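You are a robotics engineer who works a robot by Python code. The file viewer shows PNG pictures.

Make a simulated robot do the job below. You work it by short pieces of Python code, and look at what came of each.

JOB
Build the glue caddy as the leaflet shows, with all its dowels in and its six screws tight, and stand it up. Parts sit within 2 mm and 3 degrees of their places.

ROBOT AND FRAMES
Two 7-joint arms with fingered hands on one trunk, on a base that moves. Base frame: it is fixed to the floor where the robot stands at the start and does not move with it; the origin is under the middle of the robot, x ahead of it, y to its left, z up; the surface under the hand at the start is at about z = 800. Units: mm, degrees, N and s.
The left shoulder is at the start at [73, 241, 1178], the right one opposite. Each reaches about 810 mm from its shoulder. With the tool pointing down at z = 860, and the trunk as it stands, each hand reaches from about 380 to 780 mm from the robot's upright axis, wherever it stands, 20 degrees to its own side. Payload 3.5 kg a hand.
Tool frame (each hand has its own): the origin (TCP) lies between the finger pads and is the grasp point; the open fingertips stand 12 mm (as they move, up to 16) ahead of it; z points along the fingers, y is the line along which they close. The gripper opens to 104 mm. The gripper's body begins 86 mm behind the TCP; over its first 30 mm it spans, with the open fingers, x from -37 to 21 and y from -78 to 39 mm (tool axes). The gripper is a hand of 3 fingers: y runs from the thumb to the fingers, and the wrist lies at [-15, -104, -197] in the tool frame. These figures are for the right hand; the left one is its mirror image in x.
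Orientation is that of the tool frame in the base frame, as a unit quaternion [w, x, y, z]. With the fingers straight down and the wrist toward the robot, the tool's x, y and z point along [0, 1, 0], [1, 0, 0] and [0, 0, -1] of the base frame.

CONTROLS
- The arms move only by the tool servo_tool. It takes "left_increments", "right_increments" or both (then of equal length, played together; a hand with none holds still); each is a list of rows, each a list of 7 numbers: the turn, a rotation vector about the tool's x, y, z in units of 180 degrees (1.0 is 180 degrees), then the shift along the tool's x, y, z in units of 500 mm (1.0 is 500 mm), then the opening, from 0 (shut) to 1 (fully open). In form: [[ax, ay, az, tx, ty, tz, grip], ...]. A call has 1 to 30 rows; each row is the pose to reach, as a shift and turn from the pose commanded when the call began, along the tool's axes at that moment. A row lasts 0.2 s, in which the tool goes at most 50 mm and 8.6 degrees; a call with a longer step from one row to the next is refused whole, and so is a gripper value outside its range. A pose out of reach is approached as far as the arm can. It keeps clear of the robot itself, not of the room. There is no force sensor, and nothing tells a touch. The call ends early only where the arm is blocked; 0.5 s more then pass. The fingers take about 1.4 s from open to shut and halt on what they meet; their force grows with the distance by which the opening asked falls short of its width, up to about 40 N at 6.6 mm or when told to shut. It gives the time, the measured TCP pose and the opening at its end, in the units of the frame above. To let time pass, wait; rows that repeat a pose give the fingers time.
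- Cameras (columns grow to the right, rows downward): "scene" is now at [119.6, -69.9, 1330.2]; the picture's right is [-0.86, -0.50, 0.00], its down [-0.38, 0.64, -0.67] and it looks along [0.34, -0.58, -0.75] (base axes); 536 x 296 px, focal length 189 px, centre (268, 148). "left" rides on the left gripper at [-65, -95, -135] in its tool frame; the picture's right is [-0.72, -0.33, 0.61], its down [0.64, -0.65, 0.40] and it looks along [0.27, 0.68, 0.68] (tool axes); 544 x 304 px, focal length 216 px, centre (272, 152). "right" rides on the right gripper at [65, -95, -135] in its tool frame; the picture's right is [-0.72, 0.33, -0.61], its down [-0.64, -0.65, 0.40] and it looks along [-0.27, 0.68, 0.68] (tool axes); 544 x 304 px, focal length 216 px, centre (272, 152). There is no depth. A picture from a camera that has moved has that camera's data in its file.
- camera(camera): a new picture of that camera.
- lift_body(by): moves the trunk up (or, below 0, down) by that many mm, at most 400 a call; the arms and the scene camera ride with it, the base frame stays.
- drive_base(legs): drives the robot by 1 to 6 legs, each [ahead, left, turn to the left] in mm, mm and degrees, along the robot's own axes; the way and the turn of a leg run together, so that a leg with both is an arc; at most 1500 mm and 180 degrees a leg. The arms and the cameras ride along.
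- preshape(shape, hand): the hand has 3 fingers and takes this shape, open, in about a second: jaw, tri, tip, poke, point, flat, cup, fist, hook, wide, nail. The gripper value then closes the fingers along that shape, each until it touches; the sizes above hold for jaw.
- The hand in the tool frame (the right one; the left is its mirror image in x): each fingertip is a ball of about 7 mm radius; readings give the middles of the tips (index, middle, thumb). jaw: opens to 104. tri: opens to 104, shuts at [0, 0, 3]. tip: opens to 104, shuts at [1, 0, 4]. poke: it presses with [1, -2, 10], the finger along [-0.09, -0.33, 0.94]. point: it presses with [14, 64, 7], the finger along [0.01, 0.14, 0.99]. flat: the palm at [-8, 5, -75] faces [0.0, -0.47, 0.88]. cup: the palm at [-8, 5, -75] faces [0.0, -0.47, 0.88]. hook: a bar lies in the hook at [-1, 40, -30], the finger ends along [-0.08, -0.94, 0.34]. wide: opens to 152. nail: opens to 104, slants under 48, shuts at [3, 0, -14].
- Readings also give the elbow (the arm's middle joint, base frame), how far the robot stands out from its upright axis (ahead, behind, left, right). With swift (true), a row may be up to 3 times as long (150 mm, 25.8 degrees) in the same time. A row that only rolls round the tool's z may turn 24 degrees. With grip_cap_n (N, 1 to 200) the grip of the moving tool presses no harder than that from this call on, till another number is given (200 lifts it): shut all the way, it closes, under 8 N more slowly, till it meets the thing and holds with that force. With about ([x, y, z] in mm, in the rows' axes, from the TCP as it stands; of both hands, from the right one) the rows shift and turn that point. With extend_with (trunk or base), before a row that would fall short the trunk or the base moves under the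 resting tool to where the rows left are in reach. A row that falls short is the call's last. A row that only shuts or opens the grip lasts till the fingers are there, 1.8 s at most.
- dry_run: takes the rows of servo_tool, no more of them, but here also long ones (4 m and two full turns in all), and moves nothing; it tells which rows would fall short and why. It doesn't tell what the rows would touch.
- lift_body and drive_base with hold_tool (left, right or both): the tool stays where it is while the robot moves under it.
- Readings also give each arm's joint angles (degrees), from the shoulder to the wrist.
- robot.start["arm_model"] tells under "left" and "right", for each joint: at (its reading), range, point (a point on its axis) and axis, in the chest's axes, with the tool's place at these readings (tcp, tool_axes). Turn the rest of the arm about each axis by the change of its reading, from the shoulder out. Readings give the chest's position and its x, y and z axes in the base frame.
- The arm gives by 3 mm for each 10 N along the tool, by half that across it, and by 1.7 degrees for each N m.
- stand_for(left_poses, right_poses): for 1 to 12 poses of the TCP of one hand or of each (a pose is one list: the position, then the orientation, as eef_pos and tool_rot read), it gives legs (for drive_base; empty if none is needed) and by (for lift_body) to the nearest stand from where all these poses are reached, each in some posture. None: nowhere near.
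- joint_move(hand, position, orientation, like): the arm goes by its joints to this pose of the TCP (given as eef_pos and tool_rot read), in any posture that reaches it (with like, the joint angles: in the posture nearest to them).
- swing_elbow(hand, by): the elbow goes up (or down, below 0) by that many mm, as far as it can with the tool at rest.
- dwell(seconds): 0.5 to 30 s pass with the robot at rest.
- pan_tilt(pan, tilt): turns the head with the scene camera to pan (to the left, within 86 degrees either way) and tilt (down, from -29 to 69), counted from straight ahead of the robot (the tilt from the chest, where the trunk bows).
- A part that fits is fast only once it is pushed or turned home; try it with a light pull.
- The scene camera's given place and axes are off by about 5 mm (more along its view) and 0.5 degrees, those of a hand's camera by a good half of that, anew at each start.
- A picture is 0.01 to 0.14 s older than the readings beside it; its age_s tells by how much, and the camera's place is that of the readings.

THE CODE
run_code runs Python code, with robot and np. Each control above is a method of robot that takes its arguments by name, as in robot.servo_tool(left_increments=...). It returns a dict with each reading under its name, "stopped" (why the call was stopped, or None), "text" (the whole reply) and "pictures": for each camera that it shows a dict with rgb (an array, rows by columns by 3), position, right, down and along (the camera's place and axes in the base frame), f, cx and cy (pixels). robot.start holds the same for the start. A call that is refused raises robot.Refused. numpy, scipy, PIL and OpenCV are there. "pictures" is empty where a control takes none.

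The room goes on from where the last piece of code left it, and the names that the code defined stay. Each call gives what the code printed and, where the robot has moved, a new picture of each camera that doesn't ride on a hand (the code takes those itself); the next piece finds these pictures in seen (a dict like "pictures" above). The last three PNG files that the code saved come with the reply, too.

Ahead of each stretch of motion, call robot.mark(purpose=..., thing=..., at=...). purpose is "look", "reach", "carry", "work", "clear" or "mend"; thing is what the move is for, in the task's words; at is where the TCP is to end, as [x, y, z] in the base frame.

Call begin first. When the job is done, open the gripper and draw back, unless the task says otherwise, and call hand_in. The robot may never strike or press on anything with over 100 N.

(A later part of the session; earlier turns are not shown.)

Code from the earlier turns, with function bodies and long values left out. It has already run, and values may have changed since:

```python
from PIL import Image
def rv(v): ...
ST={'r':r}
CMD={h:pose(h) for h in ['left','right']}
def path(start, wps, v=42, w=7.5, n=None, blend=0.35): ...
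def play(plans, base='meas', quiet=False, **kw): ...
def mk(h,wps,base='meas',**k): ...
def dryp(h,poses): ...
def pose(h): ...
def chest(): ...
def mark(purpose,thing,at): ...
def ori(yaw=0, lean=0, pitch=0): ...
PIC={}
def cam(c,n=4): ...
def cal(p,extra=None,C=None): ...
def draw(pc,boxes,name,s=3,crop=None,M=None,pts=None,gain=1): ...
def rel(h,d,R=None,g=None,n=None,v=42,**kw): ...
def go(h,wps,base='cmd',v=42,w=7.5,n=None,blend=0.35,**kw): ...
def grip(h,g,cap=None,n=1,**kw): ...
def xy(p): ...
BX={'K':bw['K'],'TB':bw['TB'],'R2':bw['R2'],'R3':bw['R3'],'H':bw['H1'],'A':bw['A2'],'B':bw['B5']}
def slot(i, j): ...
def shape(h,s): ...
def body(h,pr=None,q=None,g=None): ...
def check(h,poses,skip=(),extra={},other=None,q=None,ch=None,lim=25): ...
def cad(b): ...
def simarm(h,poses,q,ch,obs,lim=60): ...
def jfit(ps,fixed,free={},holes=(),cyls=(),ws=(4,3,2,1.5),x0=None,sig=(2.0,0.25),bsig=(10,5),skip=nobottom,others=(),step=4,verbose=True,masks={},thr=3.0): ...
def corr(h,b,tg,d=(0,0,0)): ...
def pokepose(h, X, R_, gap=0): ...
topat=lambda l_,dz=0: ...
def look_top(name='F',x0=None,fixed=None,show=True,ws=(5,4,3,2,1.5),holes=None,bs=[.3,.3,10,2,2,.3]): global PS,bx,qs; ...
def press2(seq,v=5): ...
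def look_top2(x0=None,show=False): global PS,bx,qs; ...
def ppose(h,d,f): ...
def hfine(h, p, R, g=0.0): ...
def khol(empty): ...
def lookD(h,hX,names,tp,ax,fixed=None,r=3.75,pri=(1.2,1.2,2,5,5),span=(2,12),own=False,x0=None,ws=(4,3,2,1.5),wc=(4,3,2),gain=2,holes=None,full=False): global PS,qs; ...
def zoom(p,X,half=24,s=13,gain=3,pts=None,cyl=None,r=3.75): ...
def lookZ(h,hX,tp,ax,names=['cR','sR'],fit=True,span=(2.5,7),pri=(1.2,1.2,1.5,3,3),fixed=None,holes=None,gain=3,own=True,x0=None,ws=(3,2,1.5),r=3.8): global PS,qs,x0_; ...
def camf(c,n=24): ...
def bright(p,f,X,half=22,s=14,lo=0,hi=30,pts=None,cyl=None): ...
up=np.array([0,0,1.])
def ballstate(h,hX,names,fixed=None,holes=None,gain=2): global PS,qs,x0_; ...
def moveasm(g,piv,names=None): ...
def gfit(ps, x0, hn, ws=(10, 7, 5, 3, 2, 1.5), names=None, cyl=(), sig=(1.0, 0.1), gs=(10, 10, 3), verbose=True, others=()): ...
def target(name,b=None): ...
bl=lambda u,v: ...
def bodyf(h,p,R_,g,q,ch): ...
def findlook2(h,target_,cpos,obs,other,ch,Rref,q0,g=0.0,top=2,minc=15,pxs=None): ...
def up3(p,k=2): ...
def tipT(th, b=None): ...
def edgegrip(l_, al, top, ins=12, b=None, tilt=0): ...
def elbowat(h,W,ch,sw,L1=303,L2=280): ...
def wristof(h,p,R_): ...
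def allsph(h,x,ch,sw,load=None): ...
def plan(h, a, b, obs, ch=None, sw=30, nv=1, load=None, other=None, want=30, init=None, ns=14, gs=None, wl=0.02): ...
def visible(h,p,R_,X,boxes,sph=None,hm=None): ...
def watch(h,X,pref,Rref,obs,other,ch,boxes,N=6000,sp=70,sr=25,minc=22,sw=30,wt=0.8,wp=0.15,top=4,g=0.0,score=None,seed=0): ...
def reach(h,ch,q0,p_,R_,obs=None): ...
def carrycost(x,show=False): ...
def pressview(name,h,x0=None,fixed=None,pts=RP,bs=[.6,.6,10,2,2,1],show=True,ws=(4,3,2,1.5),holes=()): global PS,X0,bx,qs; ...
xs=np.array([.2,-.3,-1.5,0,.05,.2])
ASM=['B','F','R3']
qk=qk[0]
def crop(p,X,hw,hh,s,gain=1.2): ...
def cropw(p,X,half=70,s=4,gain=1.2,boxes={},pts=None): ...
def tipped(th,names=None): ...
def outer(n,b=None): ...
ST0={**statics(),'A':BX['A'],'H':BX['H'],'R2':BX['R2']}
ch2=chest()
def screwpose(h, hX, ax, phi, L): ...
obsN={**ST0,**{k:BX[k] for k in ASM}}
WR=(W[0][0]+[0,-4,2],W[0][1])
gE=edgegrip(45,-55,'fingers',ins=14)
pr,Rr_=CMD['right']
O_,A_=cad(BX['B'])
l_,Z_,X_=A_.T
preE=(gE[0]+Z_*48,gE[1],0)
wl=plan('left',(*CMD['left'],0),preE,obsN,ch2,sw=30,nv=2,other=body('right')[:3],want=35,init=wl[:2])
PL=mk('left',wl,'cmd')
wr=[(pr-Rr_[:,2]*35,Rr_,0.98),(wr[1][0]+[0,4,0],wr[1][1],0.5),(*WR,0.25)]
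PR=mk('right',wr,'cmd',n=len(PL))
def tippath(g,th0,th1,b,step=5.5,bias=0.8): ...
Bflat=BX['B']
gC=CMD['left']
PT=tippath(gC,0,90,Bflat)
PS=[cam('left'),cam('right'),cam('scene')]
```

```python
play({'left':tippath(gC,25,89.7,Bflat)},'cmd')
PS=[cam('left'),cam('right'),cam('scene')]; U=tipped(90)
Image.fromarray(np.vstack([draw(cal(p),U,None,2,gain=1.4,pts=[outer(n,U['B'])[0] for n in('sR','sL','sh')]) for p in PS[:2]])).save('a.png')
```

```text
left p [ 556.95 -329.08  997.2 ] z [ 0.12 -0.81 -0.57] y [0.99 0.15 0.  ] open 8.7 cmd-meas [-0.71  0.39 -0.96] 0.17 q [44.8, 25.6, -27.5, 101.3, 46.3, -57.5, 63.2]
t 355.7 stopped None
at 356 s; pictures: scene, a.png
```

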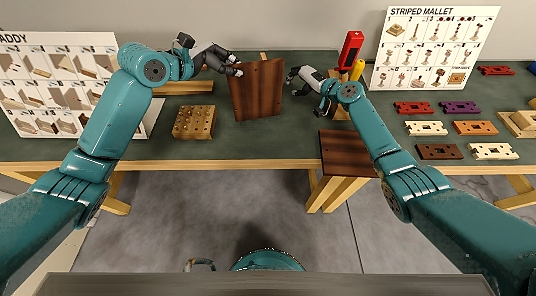

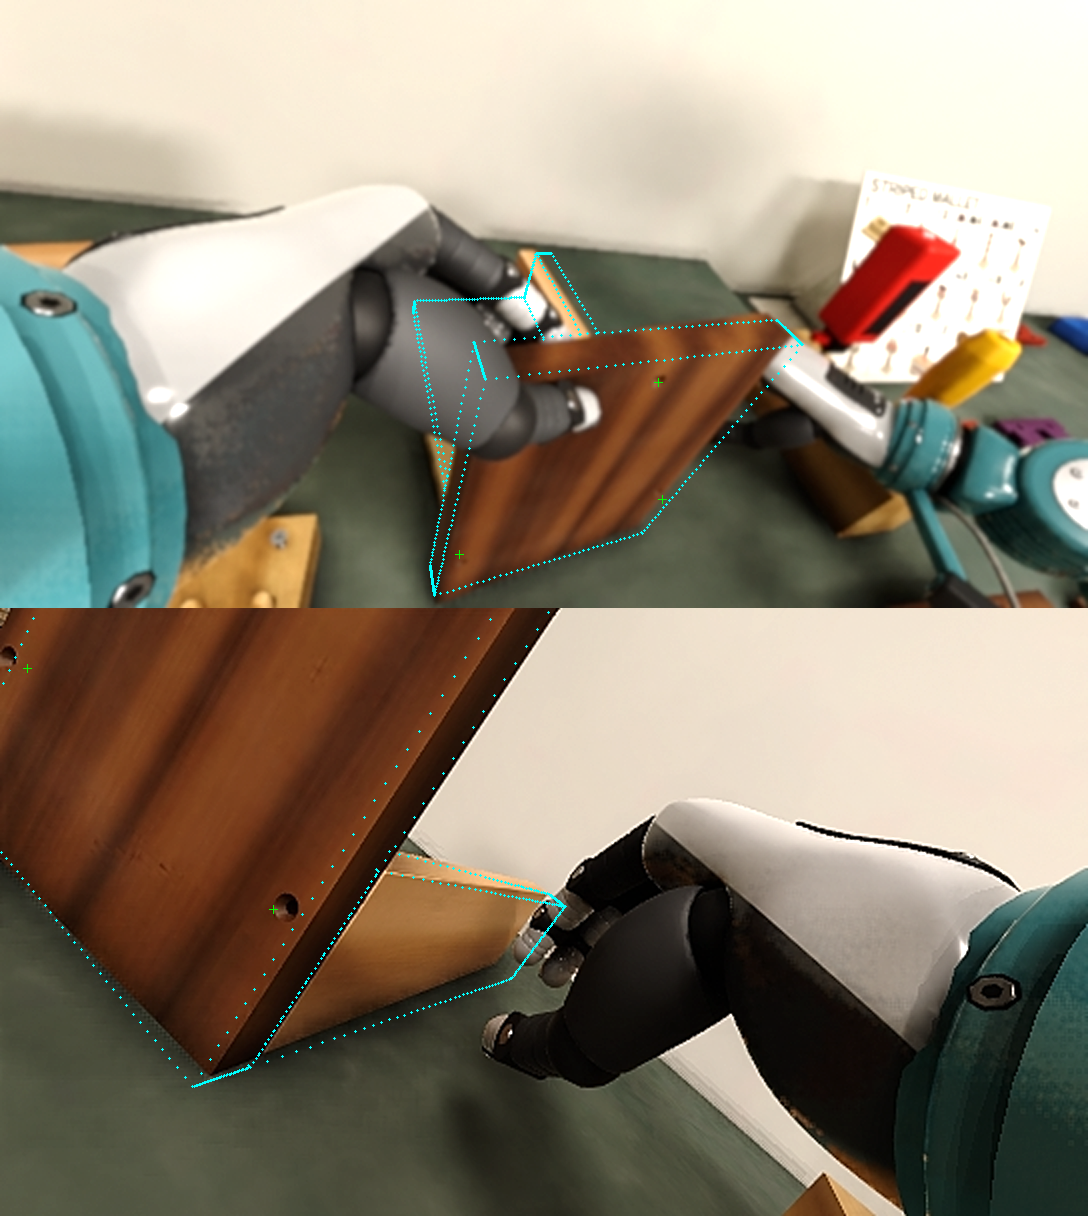

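```python
mark('clear','caddy',CMD['left'][0]); shape('left','tri')
BXflat={k:BX[k] for k in ASM}
for k in ASM: BX[k]=U[k]
moveasm([1,1,3.5],np.array([556,-329,0.]))
PS=[cam('left'),cam('right'),cam('scene')]; PIC['l55'],PIC['r55'],PIC['s55']=PS
X0=gfit(PS,[np.zeros(6),np.zeros(6),xs],[],ws=(10,7,5,3,2,1.5)); print(np.round(X0,2))
Image.fromarray(np.vstack([draw(cal(p,x),{k:BX[k] for k in ASM},None,2,gain=1.4,pts=[outer(n)[0] for n in('sR','sL','sh')]) for p,x in zip(PS[:2],X0)])).save('a.png')
zoom(cal(PS[1],X0[1]),outer('sR')[0],half=16,s=20,gain=2.5)[0]; Image.fromarray(zoom(cal(PS[1],X0[1]),outer('sR')[0],half=16,s=20,gain=2.5,pts=[outer('sR')[0]])[0]).save('b.png')
```

```text
tri 97.4 [[-7.9, 54.9, 3.7], [8.2, 57.8, 5.6], [0.2, -54.8, 3.6]]
assembly moved [-1.63  0.49  0.3 ] now [ 565.9 -371.   905.2] [-74.6  60.2 -60.2]
[[-0.01 -0.99  0.61  0.06 -0.03 -0.02]
 [ 0.27 -0.22 -1.07  0.01  0.04 -0.02]
 [-0.37  0.1  -1.21 -0.04 -0.02  0.17]]
at 357 s; pictures: scene, a.png, b.png
```

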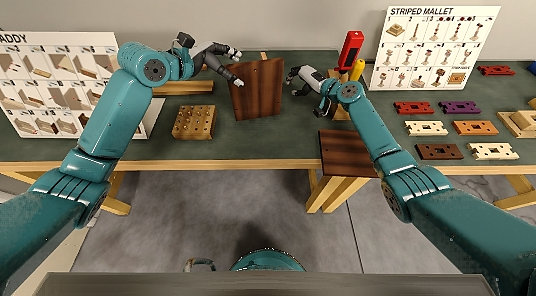

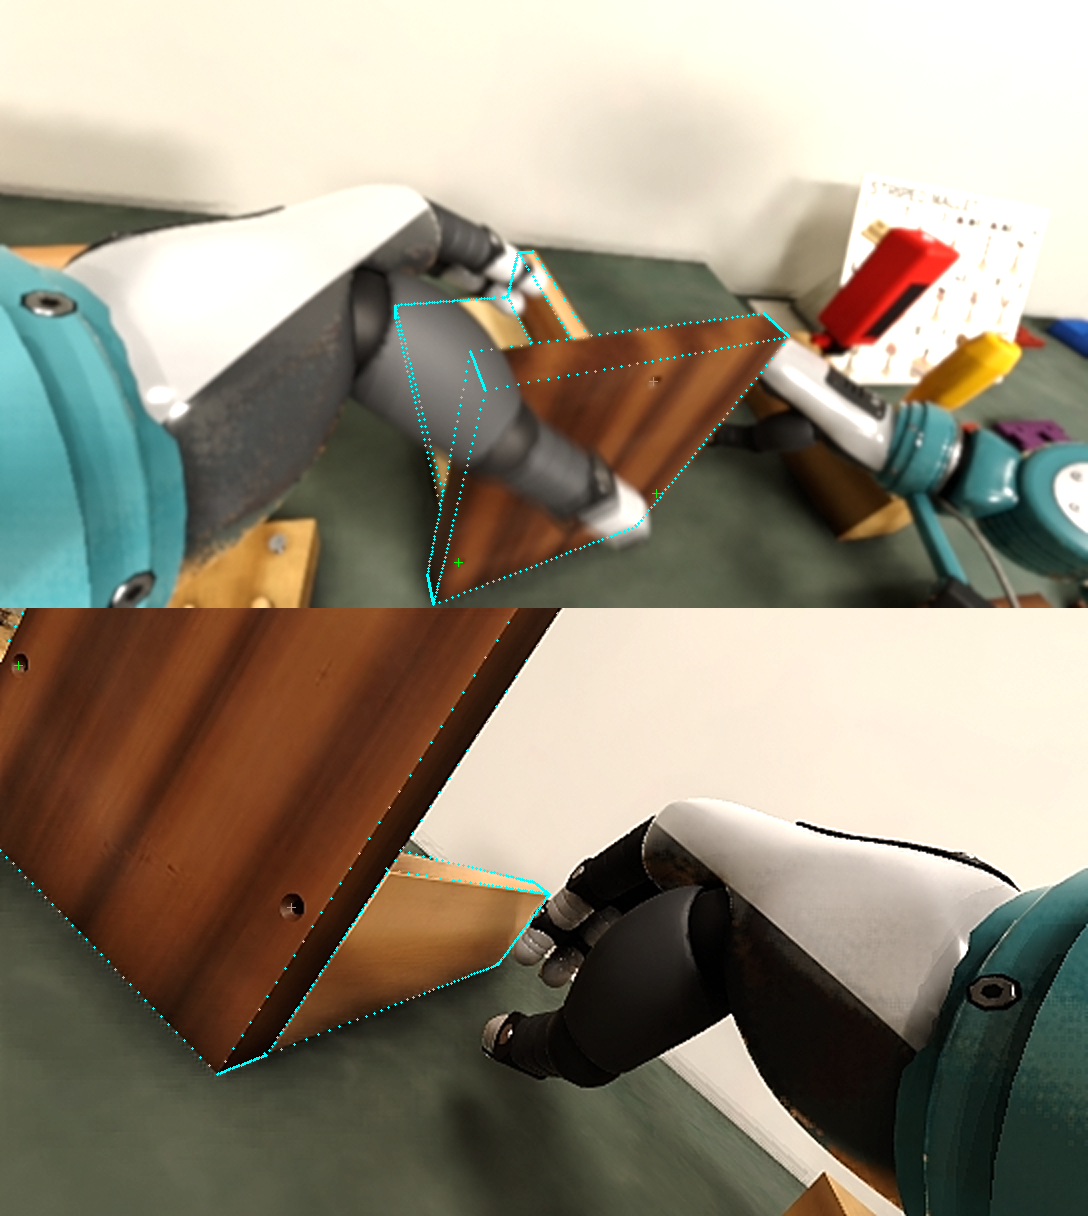

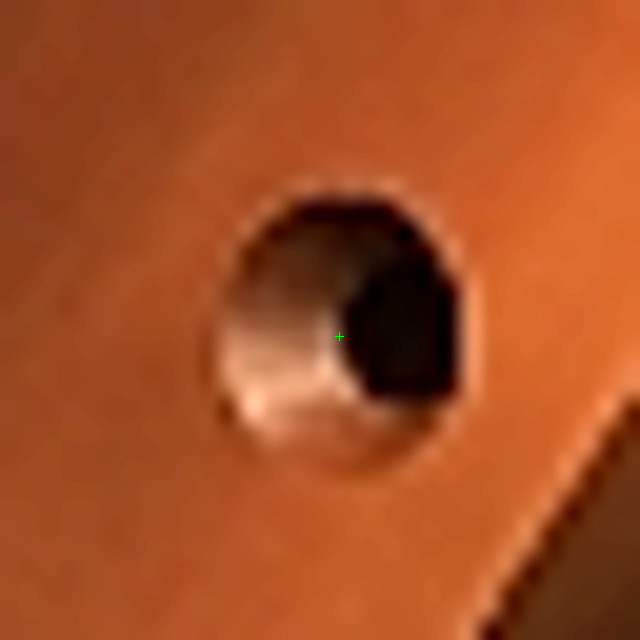

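```python
obsU={**ST0,**{k:BX[k] for k in ASM}}; ch2=chest()
def pickpose(ij,R_,zt=12.0,y=2.0): return slot(*ij)+up*zt-R_@[0,y,0]
RS=ori(-62); pk=pickpose((1,1),RS)
p0,R0=CMD['left']; a=(p0-R0[:,2]*35+up*10,R0,0.8)
wl=[a]+plan('left',a,(pk+up*22,RS,0.16),obsU,ch2,sw=40,nv=1,want=30)
PL=mk('left',wl,'cmd'); qq=check('left',PL,lim=40)
hX,ax_=outer('sR'); sp=screwpose('left',hX,ax_,35,45)
w2=plan('left',(pk+up*45,RS,0.1),(*sp,0.1),obsU,ch2,sw=50,nv=1,want=35,load=np.array([[0,2,20,3],[0,2,40,3.]]))
simarm('left',path((pk+up*45,RS,0),w2),qq,ch2,obsU)
```

```text
via [([538.0, -186.0, 954.0], 4)] viol 0.5
left rows 14 ikerr 0.0 jmargin 41 q [ 52.  39. -37.  84.  76. -73. -39.] elbow [ 212.   12. 1023.] {'Kp': (8, 13), 'B': (29, 1)}
via [([463.0, -315.0, 925.0], 2)] viol 0.3
 n 15 err 0.0 jm 25 [ 54.   8. -86.  87. -23. -60. -36.] sw 59 elbow [ 243. -151.  974.] {'table': (37, 14), 'Kp': (50, 0), 'B': (52, 14)}
at 357 s; pictures: none, as the robot has not moved
```

```python
mark('reach','screw',pk)
play({'left':PL},'cmd',grip_cap_n=200)
EMPTY=[(0,0),(0,1),(1,0)]
def lookK(h,ij,gain=1.5,hs=9):
    global qk
    p=cam(h,6); q_,_=jfit([p],{'K':BX['K']},{},holes=khol(EMPTY),ws=(5,3,2,1.5),sig=(2,0.15)); qk=q_[0]; t,R_=qk['tcp']
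    print('slot in tool',(R_.T@(slot(*ij)-t)).round(2),'cmd-true',(CMD[h][0]-t).round(2),ST['r'][h+'_fingertips'])
    draw(qk,{'K':BX['K']},'a.png',2,gain=gain,pts=[slot(i,j)+up*hs for i,j in[(1,1),(1,3),(3,0),(3,1),(3,2),(3,3)]]); Image.fromarray(zoom(qk,slot(*ij)+up*12,half=36,s=9,gain=gain,pts=[slot(*ij)+up*hs])[0]).save('b.png'); return t,R_
t,R_=lookK('left',(1,1))
```

```text
left p [ 508.61 -177.1   868.6 ] z [-0. -0. -1.] y [ 0.47 -0.88 -0.  ] open 17.6 cmd-meas [-0.01 -1.06  0.6 ] 0.28 q [52.9, 39.7, -38.1, 83.2, 76.6, -72.6, -38.7]
t 360.4 stopped None
left [ 0.71 -1.89  2.93 -0.19 -0.16 -0.33] [(86, 0.21), (6, 0.06), 0]
slot in tool [-1.34 -1.01 34.62] cmd-true [-2.67  1.87 -0.62] [[-7.9, 15.1, 3.7], [8.4, 14.1, 4.3], [-0.4, -16.1, 3.0]]
at 360 s; pictures: scene, a.png, b.png
```

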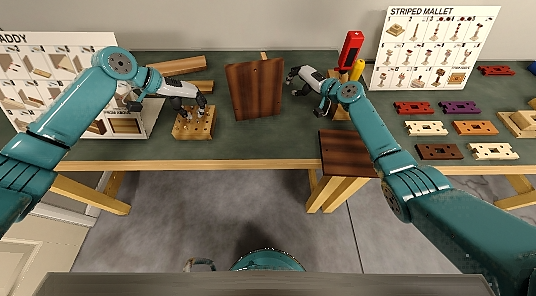

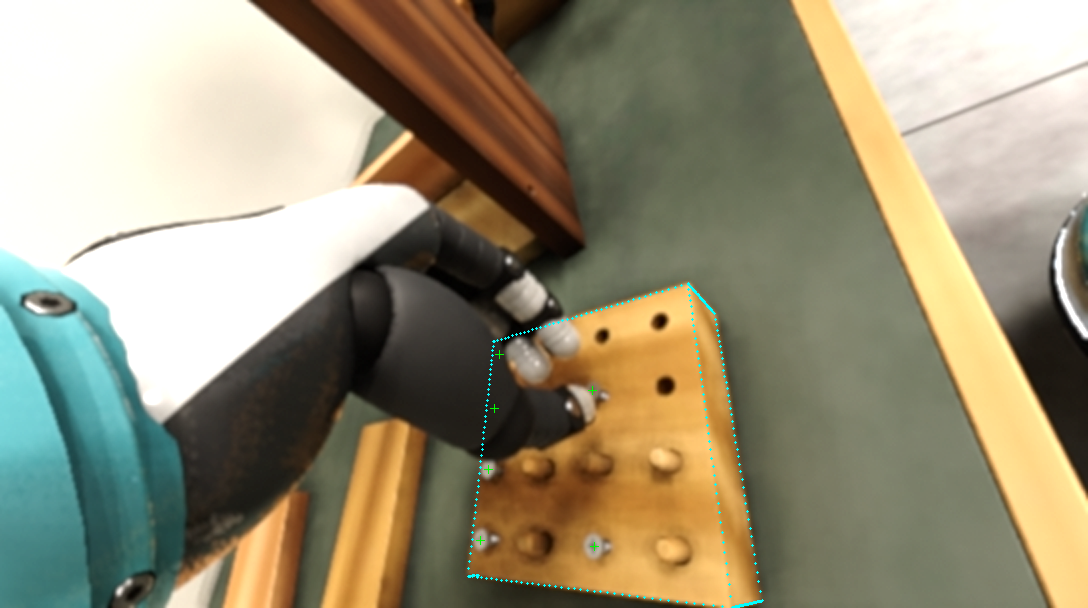

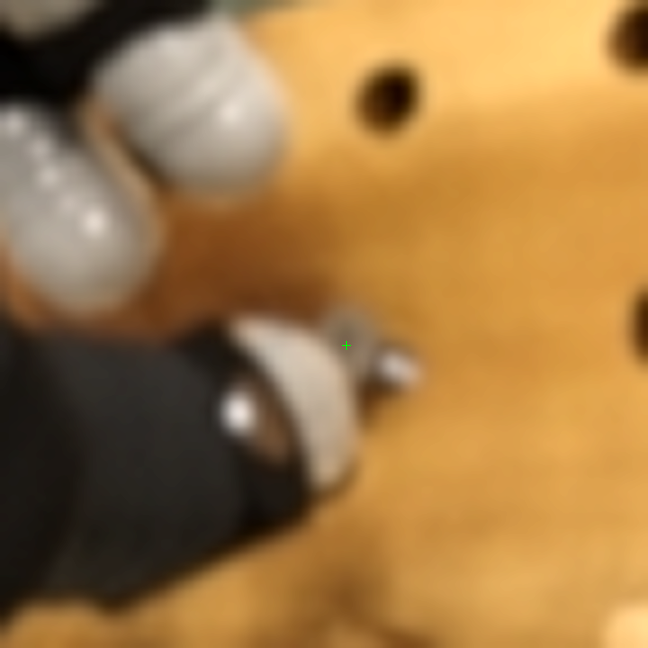

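```python
d=slot(1,1)-(t+R_@[0,2,12.0]); p0,R0=CMD['left']
go('left',[(p0+d*[1,1,0.45],R0,0.16),(p0+d,R0,0.16)],v=9)
t,R_=lookK('left',(1,1))
```

```text
left p [ 504.77 -175.83  848.5 ] z [ 0.  0. -1.] y [ 0.47 -0.88  0.  ] open 17.6 cmd-meas [ 1.16 -0.43 -1.92] 0.25 q [50.6, 39.5, -38.2, 82.2, 76.1, -70.3, -40.6]
t 361.8 stopped None
left [ 1.39 -1.73  2.67 -0.19 -0.14 -0.33] [(92, 0.23), (4, 0.13), 0]
slot in tool [ 1.12  2.49 11.72] cmd-true [-1.44  1.98 -0.34] [[-7.5, 15.4, 3.2], [9.2, 14.6, 3.7], [-0.4, -16.1, 3.0]]
at 362 s; pictures: scene, a.png, b.png
```

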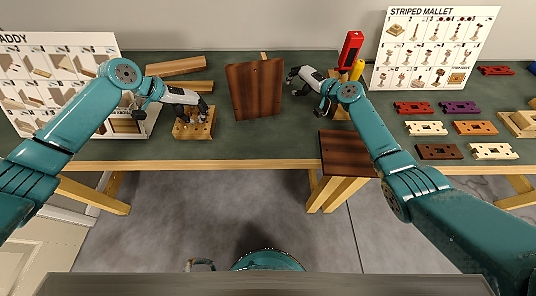

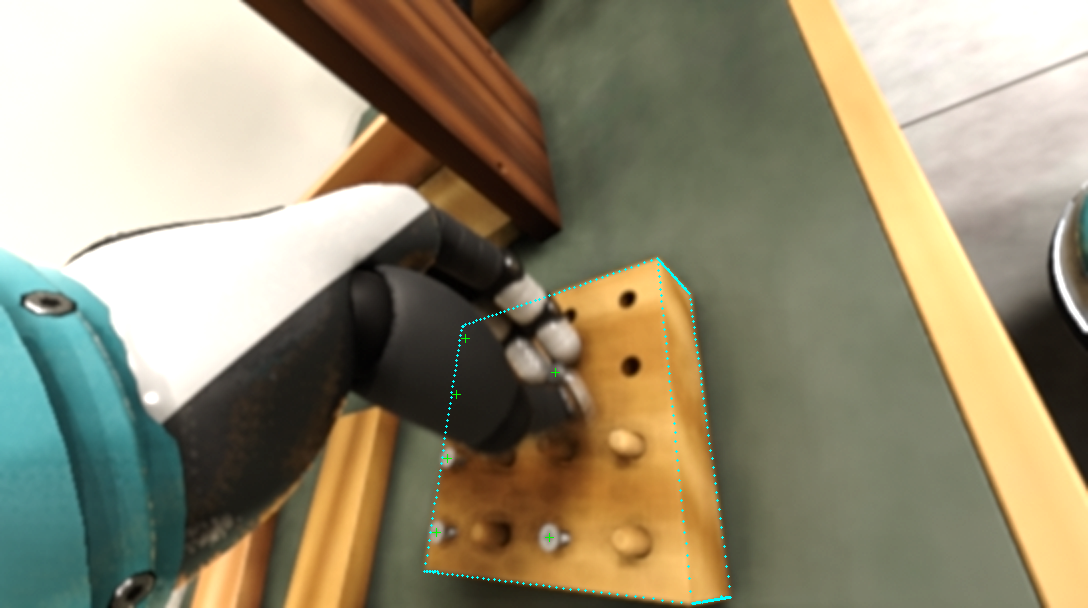

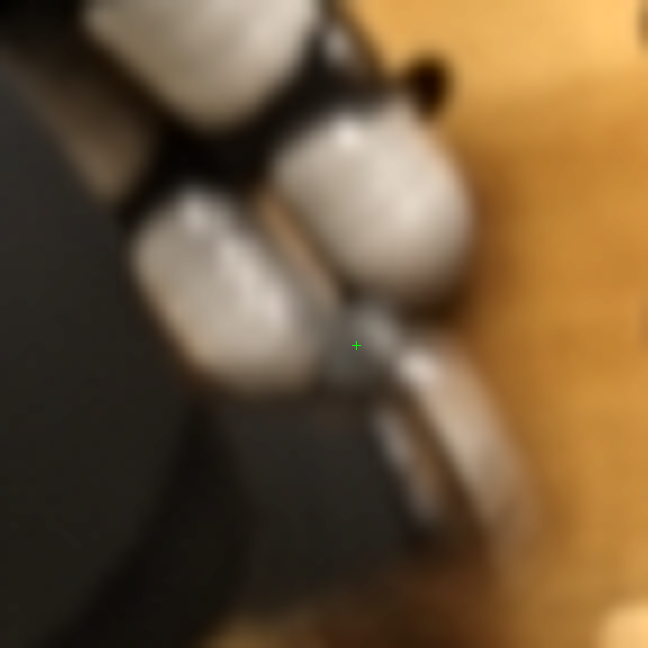

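```python
rel('left',[0,0,0.6],quiet=True)
grip('left',0.0,cap=5)
hX,ax_=outer('sR'); sp=screwpose('left',hX,ax_,35,52)
mark('carry','screw',screwpose('left',hX,ax_,35,24)[0])
p0,R0=CMD['left']
play({'left':[(p0+up*d,R0,0) for d in (3,9,17,25,33,41,48)]},'cmd'); print(ST['r']['left_fingertips'])
PS=[cam('left'),cam('scene')]; t,R_=pose('left')
Image.fromarray(np.hstack([zoom(cal(PS[0]),t+R_@[0,2,15],half=40,s=8,gain=1.2)[0],zoom(cal(PS[1]),t+R_@[0,2,15],half=20,s=16,gain=1.2)[0]])).save('a.png')
```

```text
left p [ 505.22 -175.87  848.2 ] z [ 0.  0. -1.] y [ 0.47 -0.88  0.  ] open 0.0 cmd-meas [ 0.72 -0.39 -1.02] 0.25 q [50.7, 39.4, -38.2, 82.2, 76.1, -70.4, -40.5]
t 365.4 stopped None
tips [[-9.4, 6.8, 5.2], [9.3, 7.5, 4.4], [-0.2, -11.6, 4.2]]
left p [ 505.16 -176.    896.1 ] z [-0. -0. -1.] y [ 0.47 -0.88 -0.  ] open 0.0 cmd-meas [ 0.77 -0.26 -0.92] 0.28 q [55.2, 41.7, -38.6, 86.3, 78.3, -74.4, -35.7]
t 367.3 stopped None
[[-8.1, -1.3, 3.4], [8.4, 2.8, 3.3], [0.7, -3.8, 2.4]]
at 368 s; pictures: scene, a.png
```

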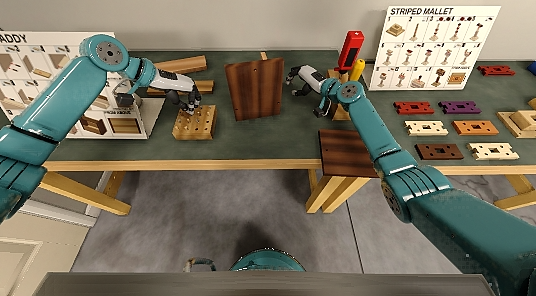

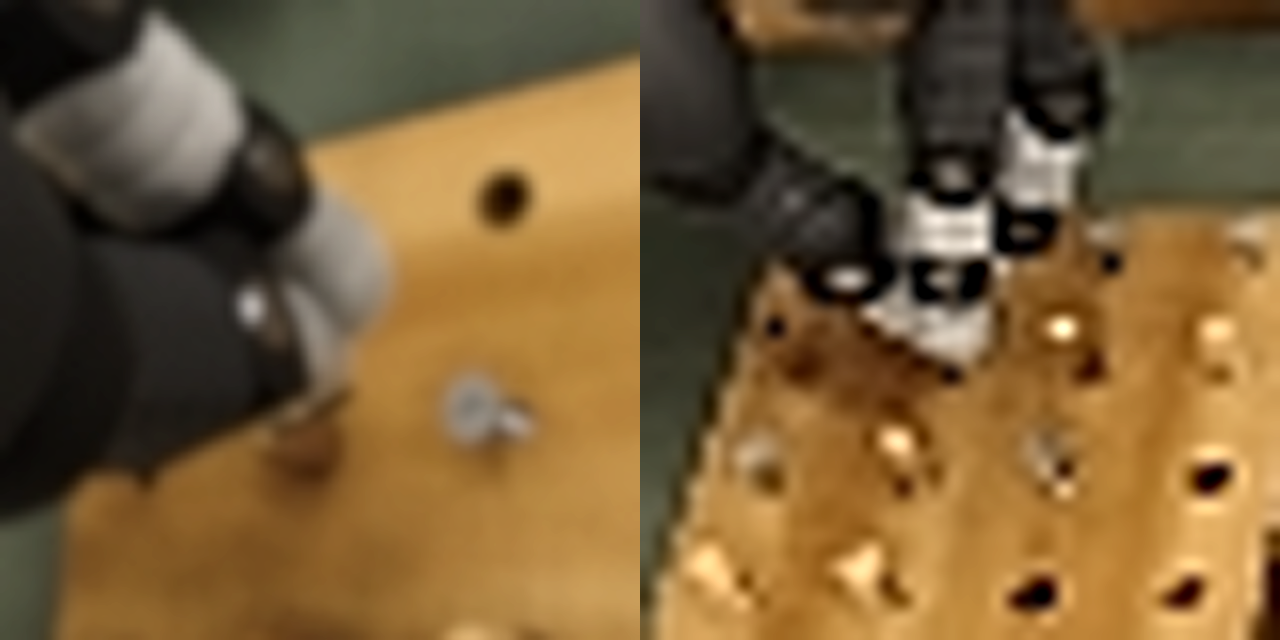

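```python
mark('mend','screw',pk)
shape('left','tip')
p0,R0=CMD['left']
go('left',[(p0-up*24,R0,0.17)],n=5,grip_cap_n=200); print(ST['r']['left_fingertips'])
t,R_=lookK('left',(1,1))
p=cam('scene'); Image.fromarray(zoom(cal(p),t+R_@[0,2,0],half=24,s=20,gain=1.2)[0]).save('c.png')
```

```text
tip 94.9 [[-1.5, 53.5, 3.4], [10.2, -4.0, -45.8], [0.1, -52.7, 3.0]]
left p [ 506.52 -176.43  870.8 ] z [-0. -0. -1.] y [ 0.47 -0.88 -0.  ] open 23.1 cmd-meas [-0.58  0.17  0.38] 0.28 q [53.0, 40.8, -39.0, 84.3, 77.5, -71.9, -38.1]
t 370.4 stopped None
[[-0.3, 17.5, 4.7], [8.1, -3.8, -48.4], [0.6, -20.7, 2.4]]
left [ 0.01 -1.17  1.03 -0.15 -0.1  -0.22] [(94, 0.18), (6, 0.06), 0]
slot in tool [ 0.53  2.9  35.16] cmd-true [-1.79  1.3   0.82] [[-0.3, 17.5, 4.7], [8.1, -3.8, -48.4], [0.6, -20.7, 2.4]]
at 370 s; pictures: scene, a.png, b.png, c.png
```

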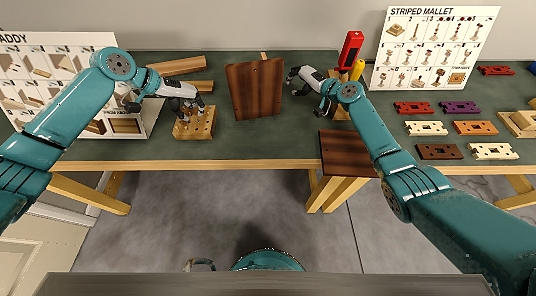

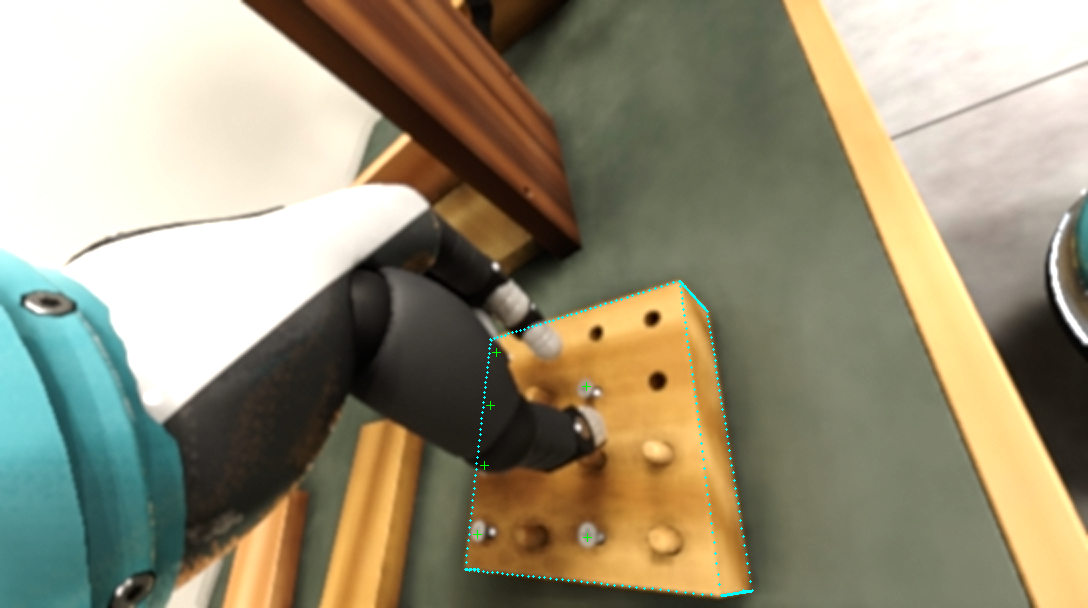

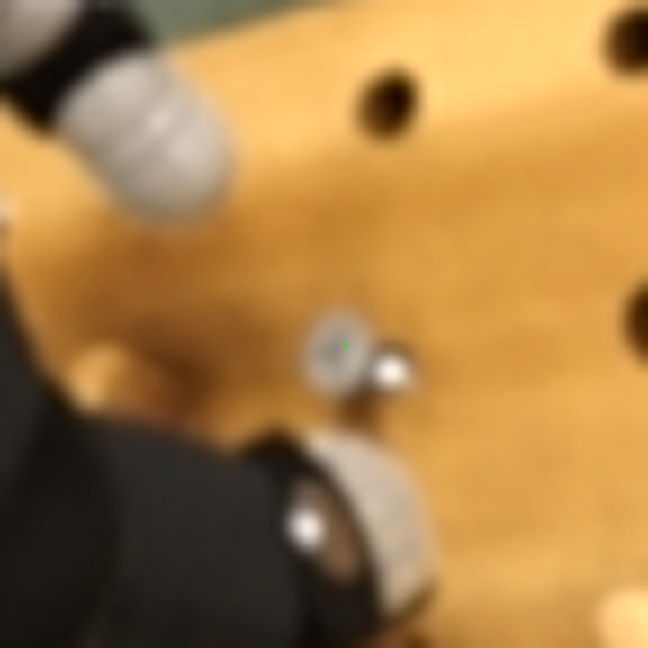

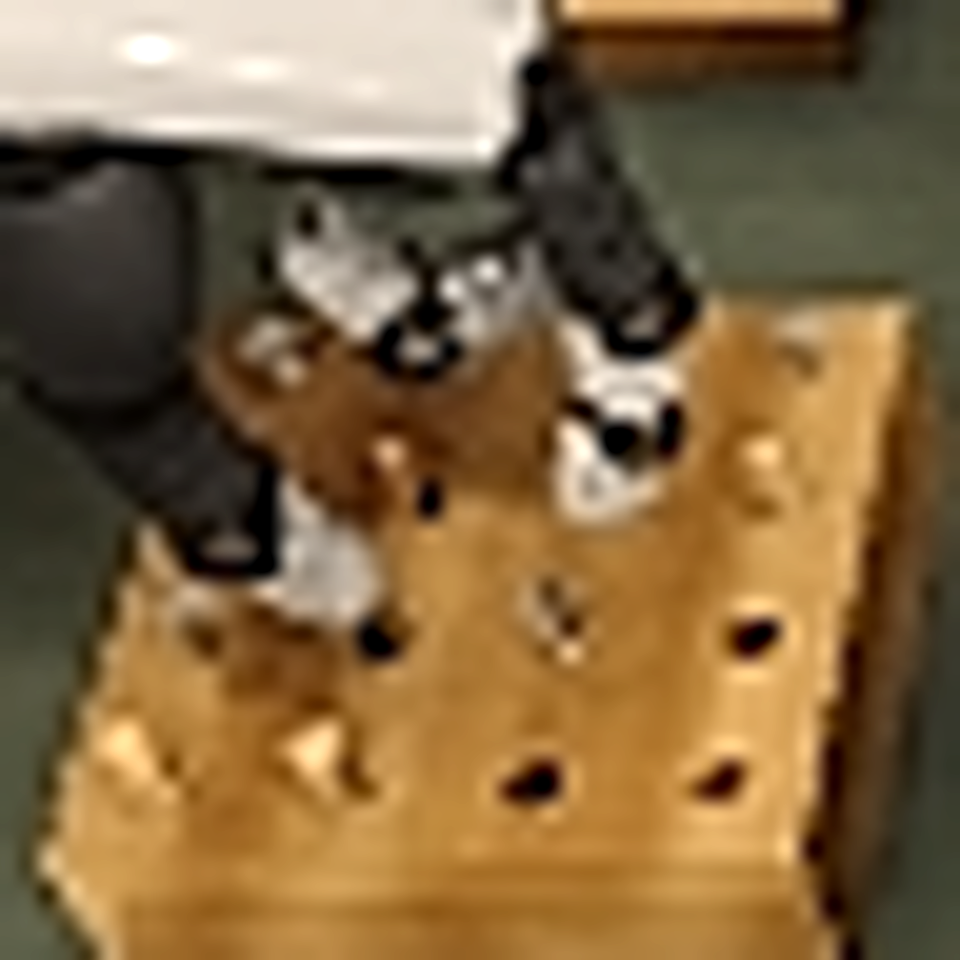

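```python
p0,R0=CMD['left']; R1=R0@rv([-4,0,0])
sc=t+R_@[1.0,2.4,35.3]                      # block top under the screw
want=sc-R1@[0,-1.2,3.8]+up*7.6
d=want-t
go('left',[(p0+d*[1,1,0.5],R1,0.11),(p0+d,R1,0.11)],v=9); print(ST['r']['left_fingertips'])
t,R_=lookK('left',(1,1))
```

```text
left p [ 508.18 -177.92  849.4 ] z [ 0.03 -0.06 -1.  ] y [ 0.47 -0.88  0.07] open 9.4 cmd-meas [ 0.18 -0.87 -2.04] 0.33 q [49.3, 40.1, -37.4, 81.8, 79.4, -67.1, -43.3]
t 371.8 stopped None
[[-0.7, 8.8, 2.6], [8.9, -2.9, -49.5], [0.1, -10.1, 1.4]]
left [-0.33 -0.86  0.8  -0.12 -0.04 -0.16] [(83, 0.15), (4, 0.12), 0]
slot in tool [-1.1  -1.07 12.87] cmd-true [-2.27  0.78 -0.76] [[-0.7, 8.8, 2.6], [8.9, -2.9, -49.5], [0.1, -10.1, 1.4]]
at 372 s; pictures: scene, a.png, b.png
```

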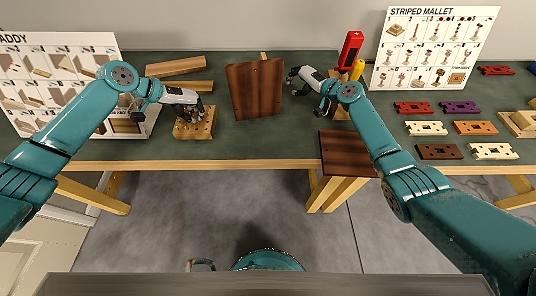

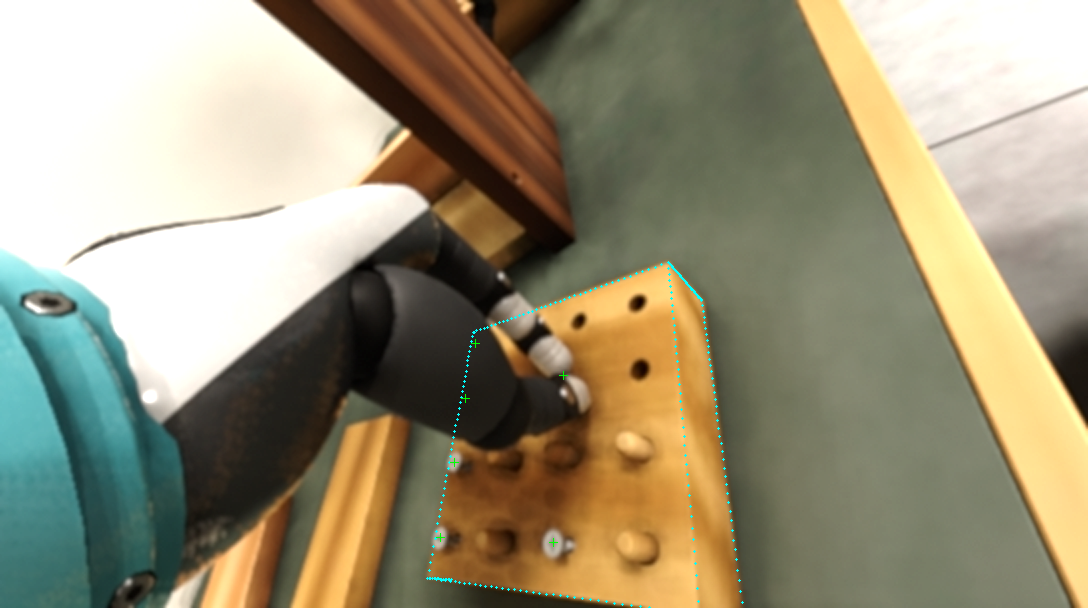

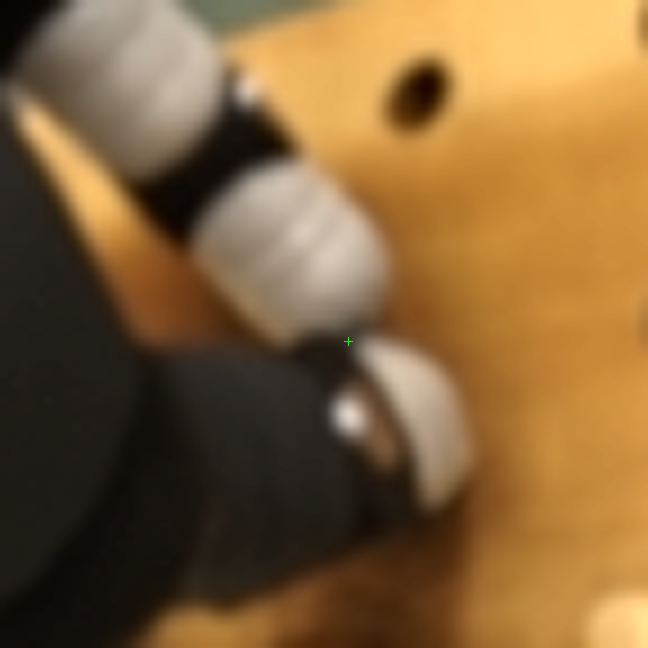

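```python
p0,R0=CMD['left']
play({'left':[(p0+R0@[-0.6,0,0],R0,0.17)]*2},'cmd'); print(ST['r']['left_fingertips'])
t,R_=lookK('left',(1,1))
```

```text
left p [ 508.36 -180.    848.8 ] z [ 0.03 -0.06 -1.  ] y [ 0.47 -0.88  0.07] open 17.6 cmd-meas [-0.53  0.93 -1.44] 0.33 q [49.2, 40.2, -37.4, 82.1, 79.3, -67.1, -43.0]
t 376.0 stopped None
[[-0.1, 14.7, 3.5], [7.2, -3.1, -48.3], [-0.4, -14.8, 1.7]]
left [-0.59 -1.16  1.65 -0.16 -0.1  -0.3 ] [(79, 0.21), (4, 0.1), 0]
slot in tool [-0.05 -1.64 13.22] cmd-true [-2.15  1.49 -1.15] [[-0.1, 14.7, 3.5], [7.2, -3.1, -48.3], [-0.4, -14.8, 1.7]]
at 376 s; pictures: scene, a.png, b.png
```

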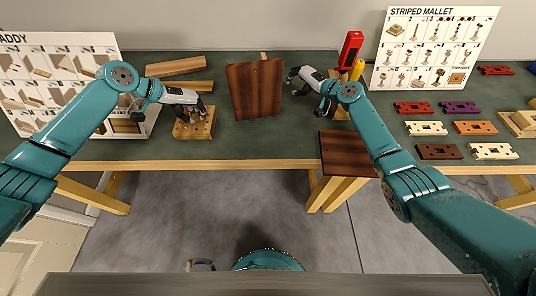

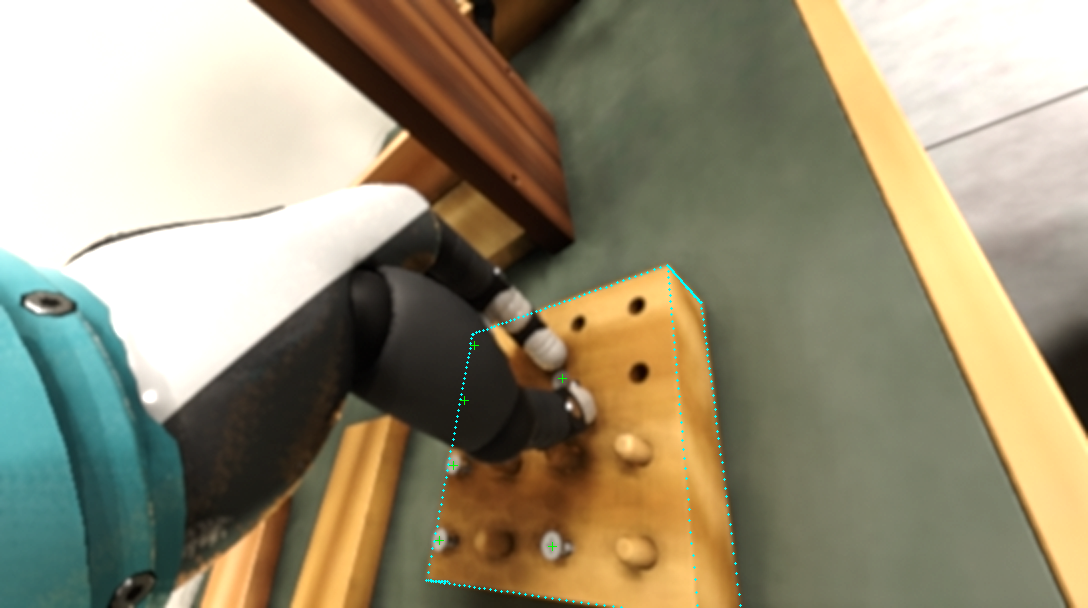

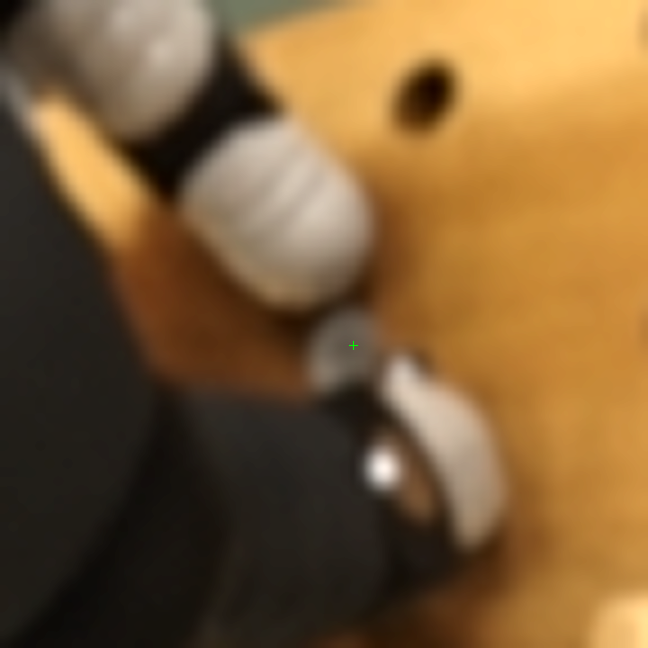

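```python
rel('left',[0,0,-2.5],n=2); print(ST['r']['left_fingertips'])
t,R_=lookK('left',(1,1))
```

```text
left p [ 508.06 -179.79  848.6 ] z [ 0.03 -0.06 -1.  ] y [ 0.47 -0.88  0.07] open 18.4 cmd-meas [-0.23  0.72 -3.74] 0.33 q [49.2, 40.2, -37.4, 82.0, 79.3, -67.1, -43.0]
t 379.4 stopped None
[[-0.1, 14.7, 3.5], [7.2, -3.1, -48.3], [-0.4, -14.8, 1.7]]
left [-0.51 -1.56  1.7  -0.17 -0.12 -0.33] [(81, 0.25), (4, 0.1), 0]
slot in tool [ 0.04 -1.44 13.14] cmd-true [-1.97  1.36 -3.55] [[-0.1, 14.7, 3.5], [7.2, -3.1, -48.3], [-0.4, -14.8, 1.7]]
at 380 s; pictures: scene, a.png, b.png
```

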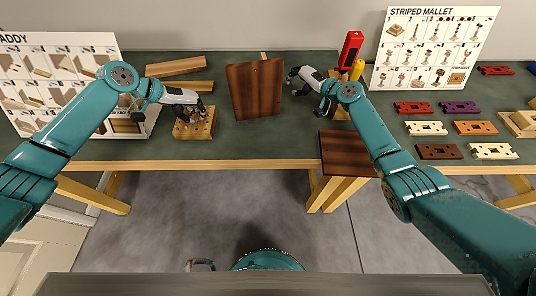

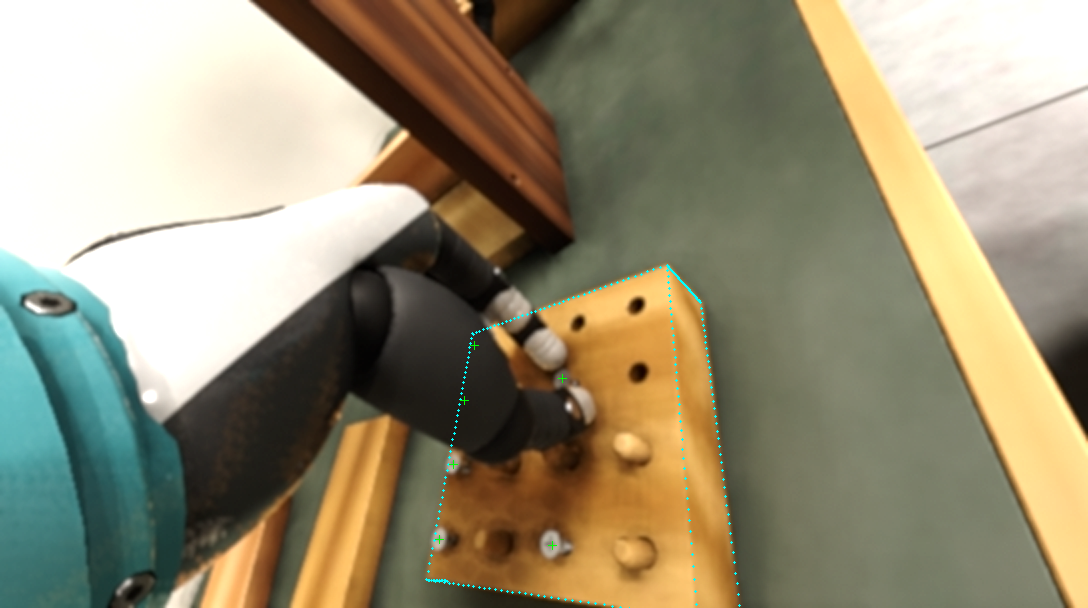

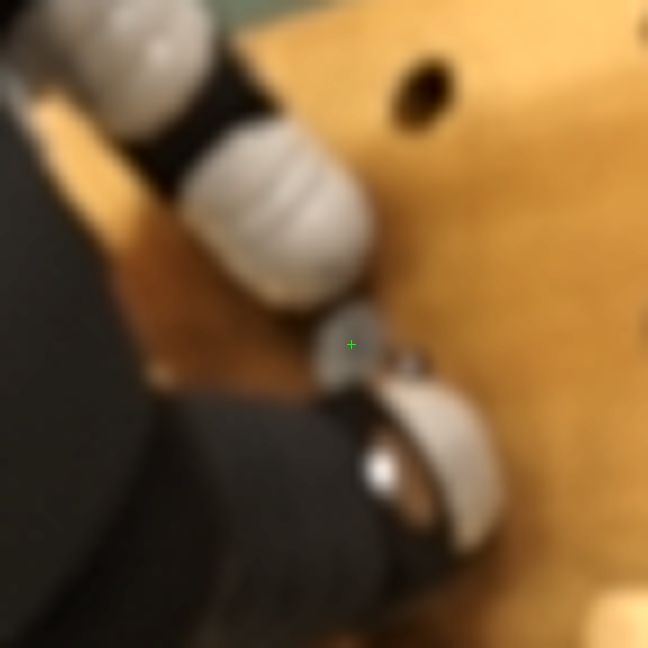

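```python
rel('left',[0,0,2.6],n=1,quiet=True)
grip('left',0.0,cap=10)
p0,R0=CMD['left']
play({'left':[(p0+up*d,R0,0) for d in (2,5,9,13)]},'cmd'); print(ST['r']['left_fingertips'])
PS=[cam('left'),cam('scene')]; t,R_=pose('left')
Image.fromarray(np.hstack([zoom(cal(PS[0]),t+R_@[0,2,15],half=40,s=8,gain=1.2)[0],zoom(cal(PS[1]),t+R_@[0,2,15],half=20,s=16,gain=1.2)[0]])).save('a.png')
```

```text
left p [ 507.9  -178.03  849.6 ] z [ 0.03 -0.06 -1.  ] y [ 0.47 -0.88  0.06] open 2.0 cmd-meas [-0.07 -1.04 -2.14] 0.51 q [49.3, 40.3, -37.4, 82.2, 79.3, -67.3, -42.9]
t 381.1 stopped None
tips [[-0.3, 7.0, 3.7], [8.7, -3.5, -50.0], [0.5, -10.7, 2.6]]
left p [ 507.45 -179.07  861.3 ] z [ 0.03 -0.06 -1.  ] y [ 0.47 -0.88  0.06] open 1.5 cmd-meas [ 0.38 -0.01 -0.84] 0.52 q [50.0, 40.9, -37.0, 83.6, 79.5, -68.4, -41.5]
t 382.4 stopped None
[[-2.6, 3.6, 2.7], [8.1, -2.0, -58.3], [0.4, -5.8, 2.1]]
at 382 s; pictures: scene, a.png
```

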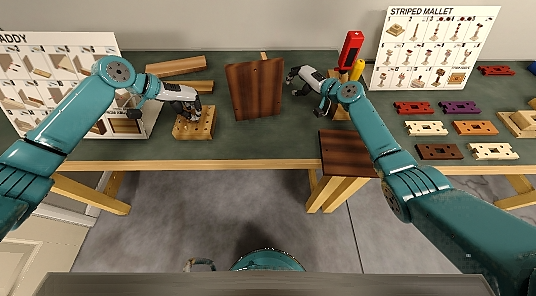

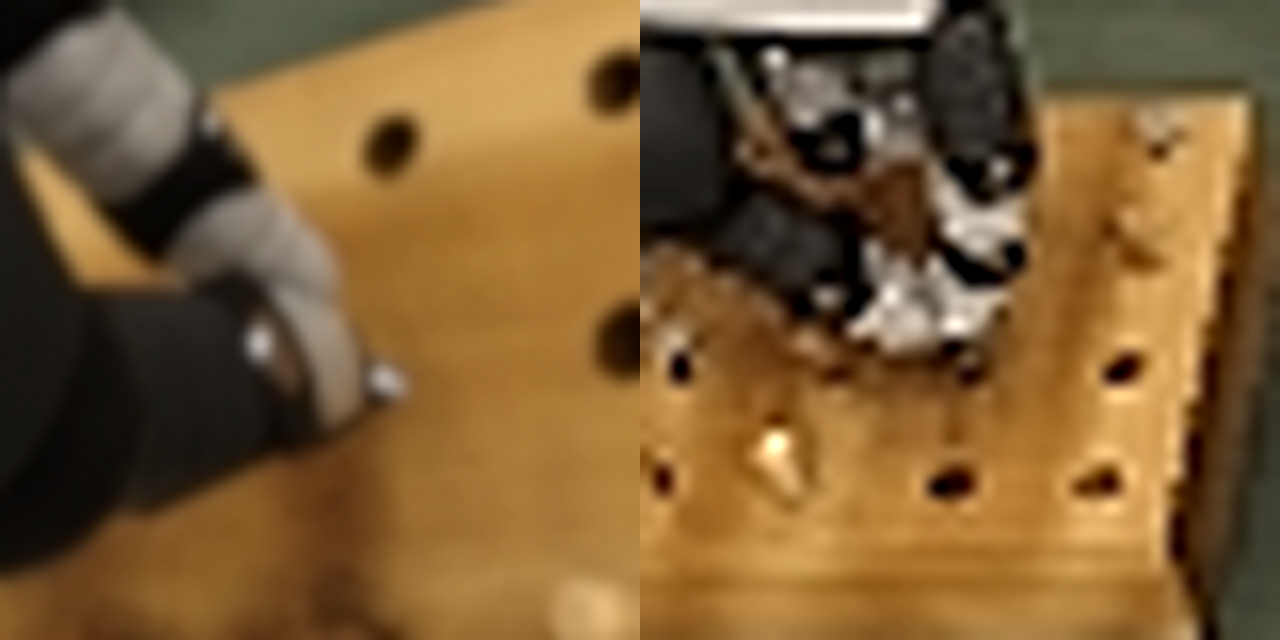

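```python
ky=np.degrees(np.arctan2(BX['K'][1][1,0],BX['K'][1][0,0])); print(ky,slot(3,3))
RS=ori(ky-45); hov=slot(3,3)+up*36
PL=mk('left',[(CMD['left'][0]+[12,12,16],None,0),(hov,RS,0)],'cmd'); check('left',PL,lim=50)
mark('reach','screw',slot(3,3)+up*2)
play({'left':PL},'cmd',grip_cap_n=200)
shape('left','nail')
go('left',[(hov-up*16,RS,0.18)],n=6); print(ST['r']['left_fingertips'])
t,R_=lookK('left',(3,3))
p=cam('scene'); Image.fromarray(zoom(cal(p),t+R_@[0,2,0],half=24,s=20,gain=1.2)[0]).save('c.png')
```

```text
0.9 [ 568.59 -119.    835.2 ]
left rows 5 ikerr 0.0 jmargin 45 q [ 58.  39. -38.  70.  72. -67. -32.] elbow [ 229.    9. 1041.] {'leaflet': (30, 4), 'Kp': (10, 4)}
left p [ 568.87 -119.58  872.8 ] z [-0. -0. -1.] y [ 0.72 -0.69 -0.  ] open 0.1 cmd-meas [-0.28  0.58 -1.6 ] 0.22 q [58.3, 38.2, -37.5, 69.2, 71.5, -67.5, -32.5]
t 383.9 stopped None
nail 93.4 [[-0.2, 56.5, 3.0], [8.9, -3.9, -46.8], [0.6, -53.8, 3.3]]
left p [ 568.22 -118.76  855.8 ] z [ 0.  0. -1.] y [ 0.72 -0.69  0.  ] open 24.4 cmd-meas [ 0.37 -0.24 -0.6 ] 0.19 q [56.9, 37.7, -37.5, 68.1, 71.4, -65.9, -34.0]
t 386.6 stopped None
[[-3.5, 16.0, -14.2], [9.1, -3.7, -47.6], [-2.1, -20.3, -16.5]]
left [ 0.19 -1.43  1.81 -0.29 -0.15 -0.32] [(113, 0.09), (6, 0.08), 0]
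slot in tool [-0.26 -1.8  20.56] cmd-true [-1.48  1.08 -0.56] [[-3.5, 16.0, -14.2], [9.1, -3.7, -47.6], [-2.1, -20.3, -16.5]]
at 387 s; pictures: scene, a.png, b.png, c.png
```

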